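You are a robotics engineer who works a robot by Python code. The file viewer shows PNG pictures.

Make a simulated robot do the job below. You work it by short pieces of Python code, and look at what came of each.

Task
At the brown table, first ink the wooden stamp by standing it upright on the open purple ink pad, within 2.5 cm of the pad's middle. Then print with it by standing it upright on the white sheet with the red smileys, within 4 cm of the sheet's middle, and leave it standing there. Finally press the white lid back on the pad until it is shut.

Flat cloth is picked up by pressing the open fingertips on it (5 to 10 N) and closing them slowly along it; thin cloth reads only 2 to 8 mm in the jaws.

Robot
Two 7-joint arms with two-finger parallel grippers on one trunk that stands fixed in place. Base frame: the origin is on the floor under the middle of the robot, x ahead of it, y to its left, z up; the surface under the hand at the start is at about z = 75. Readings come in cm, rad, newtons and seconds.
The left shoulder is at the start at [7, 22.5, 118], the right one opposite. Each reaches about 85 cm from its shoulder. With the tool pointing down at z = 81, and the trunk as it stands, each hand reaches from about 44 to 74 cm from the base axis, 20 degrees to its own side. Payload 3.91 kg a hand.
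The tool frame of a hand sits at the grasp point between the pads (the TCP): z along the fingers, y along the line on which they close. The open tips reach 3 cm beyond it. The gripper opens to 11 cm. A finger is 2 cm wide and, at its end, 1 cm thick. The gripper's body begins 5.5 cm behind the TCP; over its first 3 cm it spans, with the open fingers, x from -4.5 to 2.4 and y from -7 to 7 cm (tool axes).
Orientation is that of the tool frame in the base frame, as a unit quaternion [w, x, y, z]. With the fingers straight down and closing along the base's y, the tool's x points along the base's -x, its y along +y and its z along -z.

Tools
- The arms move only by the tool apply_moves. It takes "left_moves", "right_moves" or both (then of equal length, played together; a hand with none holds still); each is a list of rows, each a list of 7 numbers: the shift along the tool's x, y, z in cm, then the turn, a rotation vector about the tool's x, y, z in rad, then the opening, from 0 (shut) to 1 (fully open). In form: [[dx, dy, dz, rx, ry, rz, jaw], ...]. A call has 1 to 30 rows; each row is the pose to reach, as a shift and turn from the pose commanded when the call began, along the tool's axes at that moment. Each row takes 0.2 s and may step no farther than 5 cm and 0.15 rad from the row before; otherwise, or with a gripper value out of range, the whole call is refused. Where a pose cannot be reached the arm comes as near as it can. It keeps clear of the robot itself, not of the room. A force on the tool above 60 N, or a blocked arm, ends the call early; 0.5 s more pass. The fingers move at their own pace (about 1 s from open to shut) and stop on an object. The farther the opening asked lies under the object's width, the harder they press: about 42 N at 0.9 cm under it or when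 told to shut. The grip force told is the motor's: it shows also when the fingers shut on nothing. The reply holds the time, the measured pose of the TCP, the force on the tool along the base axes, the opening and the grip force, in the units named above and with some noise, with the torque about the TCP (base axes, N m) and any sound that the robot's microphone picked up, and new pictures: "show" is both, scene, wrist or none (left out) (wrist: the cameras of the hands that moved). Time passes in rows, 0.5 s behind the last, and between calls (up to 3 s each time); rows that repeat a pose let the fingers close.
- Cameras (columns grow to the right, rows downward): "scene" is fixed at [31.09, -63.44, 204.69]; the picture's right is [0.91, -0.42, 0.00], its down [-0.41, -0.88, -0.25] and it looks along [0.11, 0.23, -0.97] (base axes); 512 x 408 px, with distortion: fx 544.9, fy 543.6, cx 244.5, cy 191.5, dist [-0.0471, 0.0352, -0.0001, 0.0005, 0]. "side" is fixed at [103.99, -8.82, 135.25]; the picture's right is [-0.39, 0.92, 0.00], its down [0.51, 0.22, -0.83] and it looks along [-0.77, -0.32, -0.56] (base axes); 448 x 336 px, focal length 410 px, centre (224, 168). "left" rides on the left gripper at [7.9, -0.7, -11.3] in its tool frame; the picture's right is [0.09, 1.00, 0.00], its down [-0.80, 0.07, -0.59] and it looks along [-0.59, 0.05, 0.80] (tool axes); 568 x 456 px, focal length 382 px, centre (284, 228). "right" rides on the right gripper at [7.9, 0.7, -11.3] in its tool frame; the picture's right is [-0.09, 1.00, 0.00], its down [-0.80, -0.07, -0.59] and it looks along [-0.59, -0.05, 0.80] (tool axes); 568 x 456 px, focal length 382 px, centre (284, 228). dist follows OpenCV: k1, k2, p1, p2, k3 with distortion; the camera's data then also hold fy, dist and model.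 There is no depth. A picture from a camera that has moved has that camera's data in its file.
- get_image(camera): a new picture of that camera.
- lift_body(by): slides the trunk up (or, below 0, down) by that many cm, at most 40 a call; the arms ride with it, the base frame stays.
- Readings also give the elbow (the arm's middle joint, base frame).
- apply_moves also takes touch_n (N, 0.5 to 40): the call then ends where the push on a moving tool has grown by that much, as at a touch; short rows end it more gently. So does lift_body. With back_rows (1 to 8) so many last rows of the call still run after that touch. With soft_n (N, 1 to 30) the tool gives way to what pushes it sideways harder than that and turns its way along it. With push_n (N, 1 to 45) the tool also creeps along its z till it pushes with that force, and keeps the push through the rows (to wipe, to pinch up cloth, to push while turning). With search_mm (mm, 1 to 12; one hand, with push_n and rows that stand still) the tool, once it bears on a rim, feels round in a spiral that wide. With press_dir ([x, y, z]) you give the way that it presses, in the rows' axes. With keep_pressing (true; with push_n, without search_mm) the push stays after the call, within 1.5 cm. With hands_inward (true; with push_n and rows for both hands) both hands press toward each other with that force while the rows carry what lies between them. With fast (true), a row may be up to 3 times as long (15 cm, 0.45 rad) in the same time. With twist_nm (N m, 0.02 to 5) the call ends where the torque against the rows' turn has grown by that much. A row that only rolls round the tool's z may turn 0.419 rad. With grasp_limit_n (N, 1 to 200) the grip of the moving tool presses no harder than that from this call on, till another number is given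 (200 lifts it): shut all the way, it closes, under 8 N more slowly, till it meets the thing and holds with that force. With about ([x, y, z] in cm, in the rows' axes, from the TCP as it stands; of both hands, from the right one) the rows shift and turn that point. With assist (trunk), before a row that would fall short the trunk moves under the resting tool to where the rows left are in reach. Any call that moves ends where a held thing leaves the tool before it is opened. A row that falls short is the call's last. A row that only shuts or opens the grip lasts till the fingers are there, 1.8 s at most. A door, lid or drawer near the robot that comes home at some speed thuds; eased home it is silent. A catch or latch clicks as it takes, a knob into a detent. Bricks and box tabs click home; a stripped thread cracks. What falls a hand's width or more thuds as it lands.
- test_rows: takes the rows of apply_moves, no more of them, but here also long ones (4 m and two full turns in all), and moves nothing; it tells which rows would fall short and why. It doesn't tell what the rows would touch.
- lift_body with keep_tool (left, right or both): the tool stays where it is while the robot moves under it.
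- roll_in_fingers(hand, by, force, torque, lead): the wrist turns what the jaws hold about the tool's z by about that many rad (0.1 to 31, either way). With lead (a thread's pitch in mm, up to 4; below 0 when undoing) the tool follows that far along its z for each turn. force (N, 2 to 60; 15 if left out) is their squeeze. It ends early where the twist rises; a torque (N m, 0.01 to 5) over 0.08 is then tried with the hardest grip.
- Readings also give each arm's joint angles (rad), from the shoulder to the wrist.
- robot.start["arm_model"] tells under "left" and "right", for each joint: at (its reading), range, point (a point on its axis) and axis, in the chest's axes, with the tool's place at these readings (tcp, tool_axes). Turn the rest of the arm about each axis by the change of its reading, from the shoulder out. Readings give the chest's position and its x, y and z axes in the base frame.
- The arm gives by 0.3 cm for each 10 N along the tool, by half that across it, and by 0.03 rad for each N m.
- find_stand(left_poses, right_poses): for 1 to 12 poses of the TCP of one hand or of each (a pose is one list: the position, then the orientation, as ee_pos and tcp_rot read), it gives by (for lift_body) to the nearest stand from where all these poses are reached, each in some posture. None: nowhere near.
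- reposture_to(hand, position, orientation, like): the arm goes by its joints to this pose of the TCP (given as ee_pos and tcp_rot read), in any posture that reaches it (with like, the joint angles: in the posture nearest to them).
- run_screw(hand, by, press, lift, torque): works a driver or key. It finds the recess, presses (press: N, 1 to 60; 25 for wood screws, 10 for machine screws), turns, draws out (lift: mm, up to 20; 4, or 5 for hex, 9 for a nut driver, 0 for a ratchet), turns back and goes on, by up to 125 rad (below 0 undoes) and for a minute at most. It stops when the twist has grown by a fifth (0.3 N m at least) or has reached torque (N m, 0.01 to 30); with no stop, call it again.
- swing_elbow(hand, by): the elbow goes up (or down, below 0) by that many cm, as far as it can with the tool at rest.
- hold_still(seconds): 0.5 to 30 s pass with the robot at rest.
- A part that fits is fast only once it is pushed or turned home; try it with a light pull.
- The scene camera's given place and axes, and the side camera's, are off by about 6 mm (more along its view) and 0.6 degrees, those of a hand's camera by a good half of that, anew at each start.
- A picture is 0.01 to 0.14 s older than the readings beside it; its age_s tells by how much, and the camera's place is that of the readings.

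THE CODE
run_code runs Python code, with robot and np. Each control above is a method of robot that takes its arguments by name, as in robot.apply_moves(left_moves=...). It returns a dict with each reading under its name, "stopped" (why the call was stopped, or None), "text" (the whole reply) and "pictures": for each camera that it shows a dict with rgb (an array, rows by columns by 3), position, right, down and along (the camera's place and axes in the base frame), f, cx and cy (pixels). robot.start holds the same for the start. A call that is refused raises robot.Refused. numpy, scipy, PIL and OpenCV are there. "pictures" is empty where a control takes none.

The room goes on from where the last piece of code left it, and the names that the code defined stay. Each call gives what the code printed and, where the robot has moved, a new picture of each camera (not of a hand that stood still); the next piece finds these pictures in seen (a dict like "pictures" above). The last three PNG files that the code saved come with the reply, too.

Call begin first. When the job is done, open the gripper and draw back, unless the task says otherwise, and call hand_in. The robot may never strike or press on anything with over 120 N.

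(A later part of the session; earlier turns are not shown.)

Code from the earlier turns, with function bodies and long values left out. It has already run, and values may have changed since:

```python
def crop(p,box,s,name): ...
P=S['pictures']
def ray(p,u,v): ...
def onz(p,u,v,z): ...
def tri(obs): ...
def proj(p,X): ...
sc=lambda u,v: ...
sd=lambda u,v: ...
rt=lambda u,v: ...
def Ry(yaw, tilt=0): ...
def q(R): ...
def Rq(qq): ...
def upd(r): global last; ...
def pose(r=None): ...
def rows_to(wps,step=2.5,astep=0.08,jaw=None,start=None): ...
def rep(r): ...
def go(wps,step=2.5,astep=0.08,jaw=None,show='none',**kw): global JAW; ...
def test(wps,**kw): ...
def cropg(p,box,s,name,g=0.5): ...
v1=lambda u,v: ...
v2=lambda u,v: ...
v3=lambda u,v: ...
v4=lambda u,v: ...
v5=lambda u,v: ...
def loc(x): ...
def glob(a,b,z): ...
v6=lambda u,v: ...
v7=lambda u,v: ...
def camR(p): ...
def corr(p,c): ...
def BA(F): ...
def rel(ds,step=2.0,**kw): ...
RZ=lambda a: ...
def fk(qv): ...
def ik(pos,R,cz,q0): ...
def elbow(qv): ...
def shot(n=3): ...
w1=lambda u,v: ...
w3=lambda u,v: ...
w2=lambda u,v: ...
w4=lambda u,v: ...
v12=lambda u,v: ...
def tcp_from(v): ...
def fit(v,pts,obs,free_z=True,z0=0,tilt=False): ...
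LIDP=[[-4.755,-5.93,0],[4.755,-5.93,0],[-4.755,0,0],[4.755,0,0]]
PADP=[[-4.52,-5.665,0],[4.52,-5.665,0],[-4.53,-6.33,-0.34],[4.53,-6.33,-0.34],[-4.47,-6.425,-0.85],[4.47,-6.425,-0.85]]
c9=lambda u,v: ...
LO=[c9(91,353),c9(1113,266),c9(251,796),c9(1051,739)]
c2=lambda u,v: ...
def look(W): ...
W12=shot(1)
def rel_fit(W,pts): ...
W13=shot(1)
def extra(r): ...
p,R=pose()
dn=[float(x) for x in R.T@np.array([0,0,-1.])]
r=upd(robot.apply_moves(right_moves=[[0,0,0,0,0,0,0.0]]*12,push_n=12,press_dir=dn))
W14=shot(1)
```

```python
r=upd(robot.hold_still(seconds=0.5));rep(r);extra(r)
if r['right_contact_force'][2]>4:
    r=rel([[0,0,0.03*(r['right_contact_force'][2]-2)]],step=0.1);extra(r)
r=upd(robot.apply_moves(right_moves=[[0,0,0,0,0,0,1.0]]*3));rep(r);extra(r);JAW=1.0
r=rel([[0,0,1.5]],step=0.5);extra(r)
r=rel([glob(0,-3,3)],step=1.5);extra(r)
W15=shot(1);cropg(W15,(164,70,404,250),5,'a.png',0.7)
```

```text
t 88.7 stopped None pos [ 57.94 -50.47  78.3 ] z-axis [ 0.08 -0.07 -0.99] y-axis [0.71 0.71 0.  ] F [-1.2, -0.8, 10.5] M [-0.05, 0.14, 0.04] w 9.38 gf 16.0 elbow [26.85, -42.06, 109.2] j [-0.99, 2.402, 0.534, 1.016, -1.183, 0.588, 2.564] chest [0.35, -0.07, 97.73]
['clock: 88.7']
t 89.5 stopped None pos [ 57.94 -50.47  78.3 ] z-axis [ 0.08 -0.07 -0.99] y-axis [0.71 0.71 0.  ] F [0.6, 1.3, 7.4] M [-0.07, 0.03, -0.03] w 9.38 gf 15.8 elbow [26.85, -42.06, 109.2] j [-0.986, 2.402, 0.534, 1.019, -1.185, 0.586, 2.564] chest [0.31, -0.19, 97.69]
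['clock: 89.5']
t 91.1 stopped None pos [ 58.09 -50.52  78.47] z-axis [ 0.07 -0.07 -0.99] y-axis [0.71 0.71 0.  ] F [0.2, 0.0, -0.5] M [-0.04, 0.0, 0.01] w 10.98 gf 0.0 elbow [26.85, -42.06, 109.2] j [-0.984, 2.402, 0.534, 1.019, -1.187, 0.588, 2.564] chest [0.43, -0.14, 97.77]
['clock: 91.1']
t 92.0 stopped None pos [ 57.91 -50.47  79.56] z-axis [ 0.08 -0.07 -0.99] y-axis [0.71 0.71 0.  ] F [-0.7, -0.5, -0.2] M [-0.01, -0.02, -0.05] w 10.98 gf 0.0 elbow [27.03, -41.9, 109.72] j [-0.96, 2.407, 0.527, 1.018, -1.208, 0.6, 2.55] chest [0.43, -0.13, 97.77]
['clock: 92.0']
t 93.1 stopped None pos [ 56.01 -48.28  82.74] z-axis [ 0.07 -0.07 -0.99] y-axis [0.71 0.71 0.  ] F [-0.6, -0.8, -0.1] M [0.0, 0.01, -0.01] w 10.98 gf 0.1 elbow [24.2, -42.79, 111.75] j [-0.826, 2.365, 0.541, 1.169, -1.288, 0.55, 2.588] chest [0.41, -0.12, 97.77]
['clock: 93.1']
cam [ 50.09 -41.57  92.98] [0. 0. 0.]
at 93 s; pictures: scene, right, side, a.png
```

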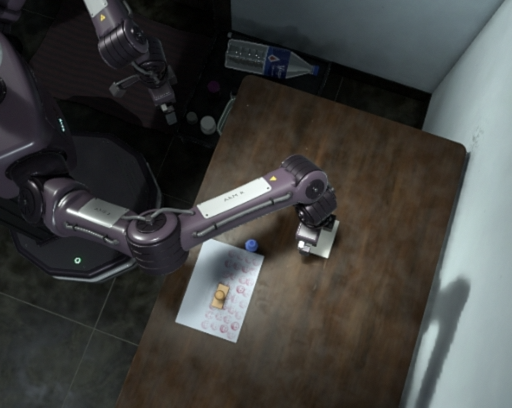

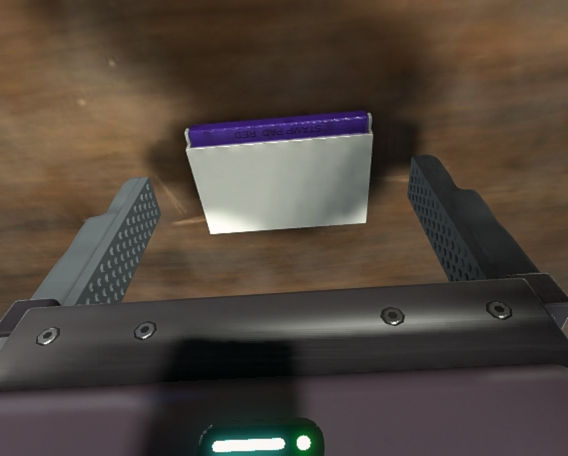

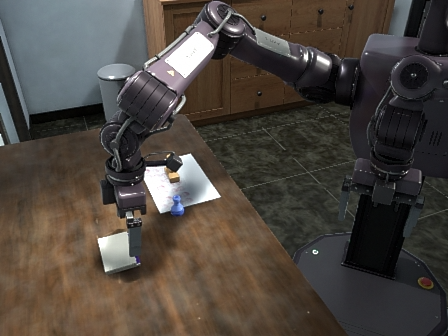

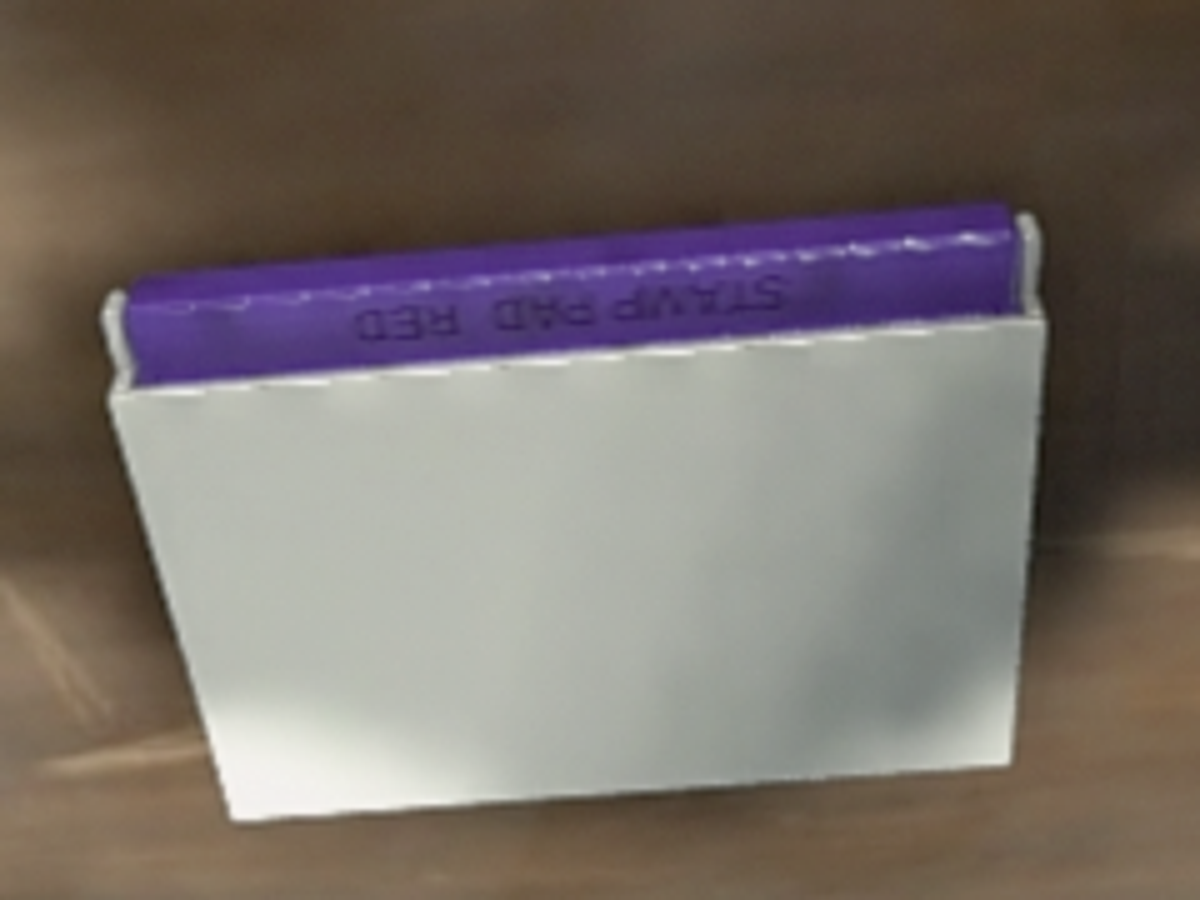

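```python
print('lid pose',fit(W15,LIDP,[w1(109,400)[1:],w1(1047,321)[1:],w1(232,823)[1:],w1(1010,764)[1:]],True,76,True))
r=go([([55,-46,93],Ry(-40,8)),([50,-38,94],Ry(-25,8))],step=2.0);extra(r)
r=upd(robot.lift_body(by=10));extra(r)
r=upd(robot.hold_still(seconds=3));extra(r)
E1=robot.get_image(camera='scene')['pictures']['scene'];E2=robot.get_image(camera='side')['pictures']['side']
crop(E1,(160,200,360,360),6,'a.png');crop(E2,(80,135,240,285),6,'b.png')
```

```text
lid pose (array([ 5.17, 79.81, 75.81,  0.24, -0.24,  0.76]), np.float64(0.022543694637363387))
t 95.8 stopped None pos [ 49.89 -38.15  93.85] z-axis [ 0.13 -0.06 -0.99] y-axis [ 0.42  0.91 -0.  ] F [0.0, 0.8, 0.0] M [-0.03, 0.02, 0.02] w 10.98 gf 0.1 elbow [16.94, -41.12, 119.1] j [-0.347, 2.443, 0.435, 1.618, -1.332, 0.682, 2.538] chest [0.4, -0.12, 97.72]
['clock: 95.8']
['clock: 97.6']
['clock: 100.6']
at 101 s; pictures: scene, right, left, side, a.png, b.png
```

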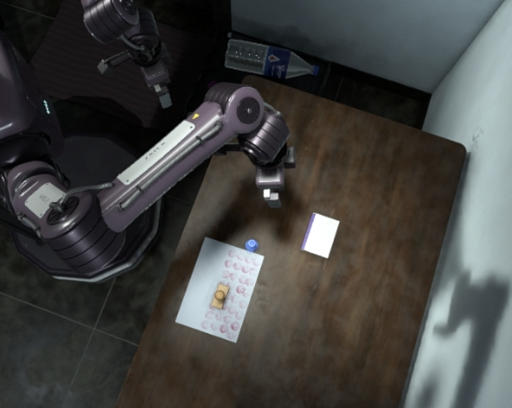

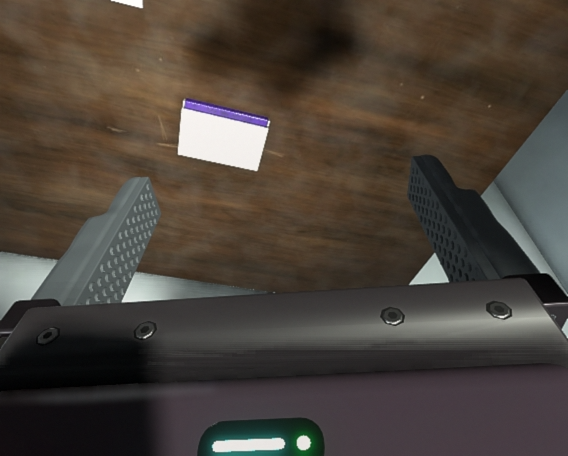

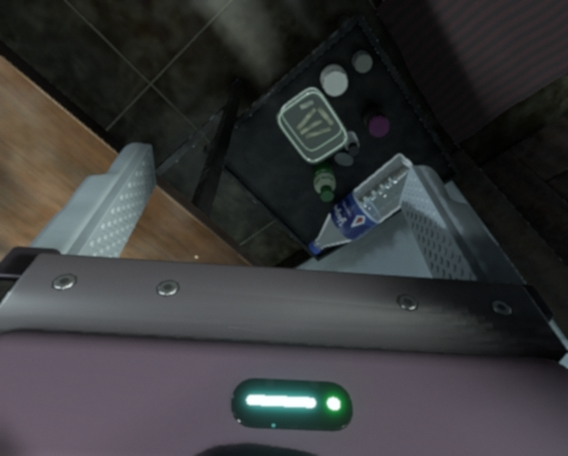

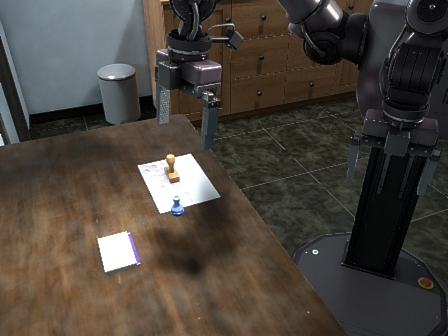

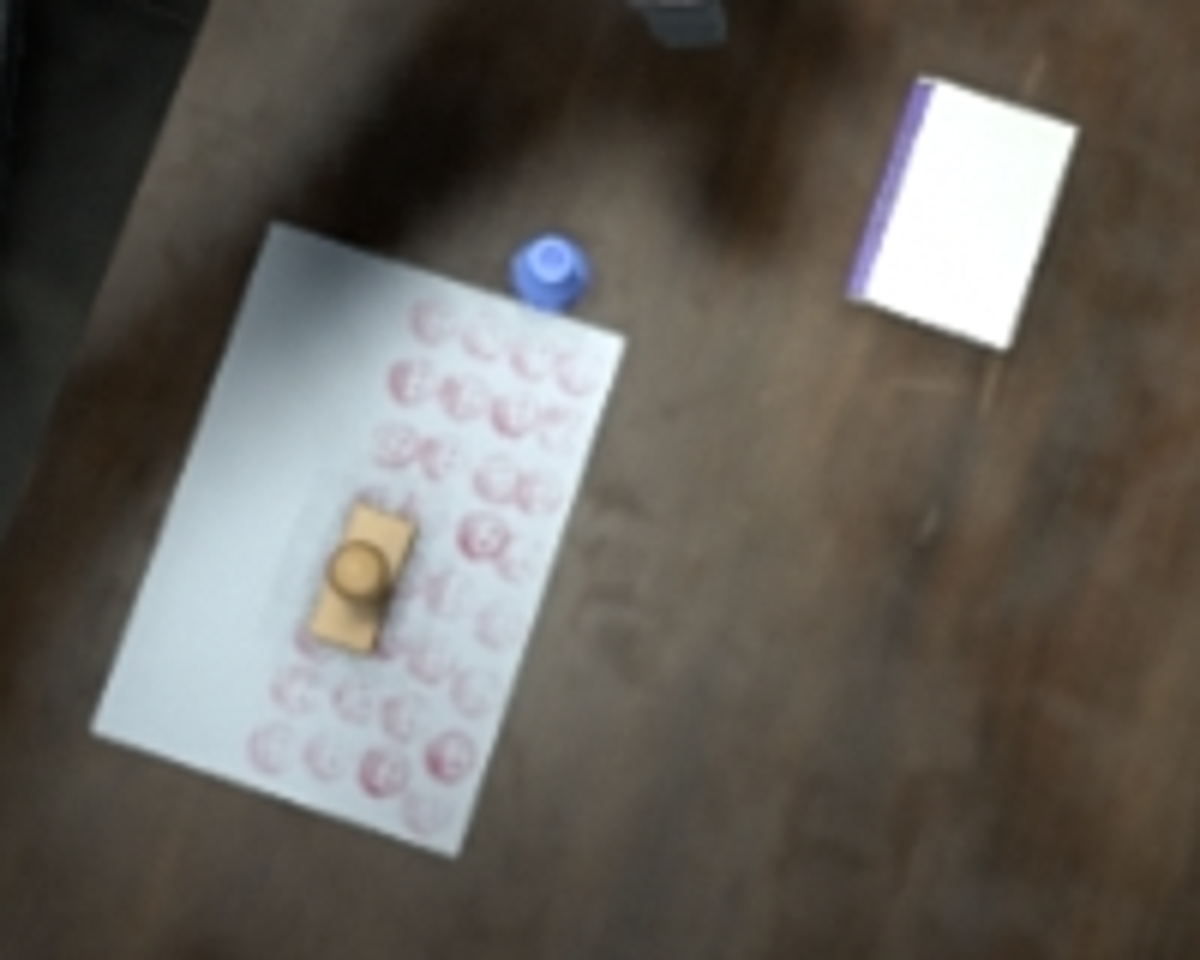

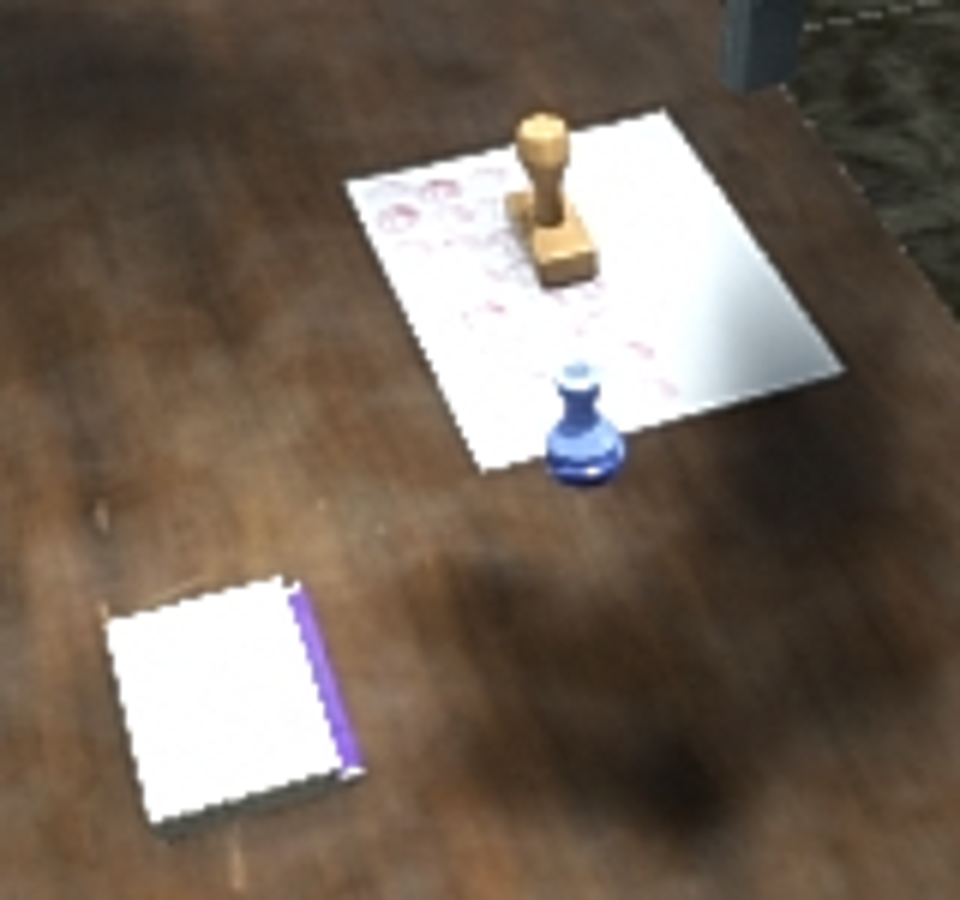

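```python
e=lambda u,v,z:onz(E1,160+u/6-.5,200+v/6-.5,z)
sh=np.mean([e(272,222,75),e(627,338,75),e(458,858,75),e(90,732,75)],0)
st=np.mean([e(357,502,76.5),e(416,521,76.5),e(371,652,76.5),e(309,634,76.5)],0)
print(sh,st,np.linalg.norm((sh-st)[:2]))
s0=lambda u,v:onz(V0,u,v,75)
V0=P['scene'];m0=(onz(*sc(413,562),75)+onz(*sc(65,833),75))/2;print('sheet moved',np.linalg.norm(m0-sh))
```

```text
[ 30.1  -51.86  75.  ] [ 29.44 -53.55  76.5 ] 1.8160743601141913
sheet moved 1.321674477437392
at 101 s; pictures: none, as the robot has not moved
```

Request:
hand_in()

```text
Handed in.
```

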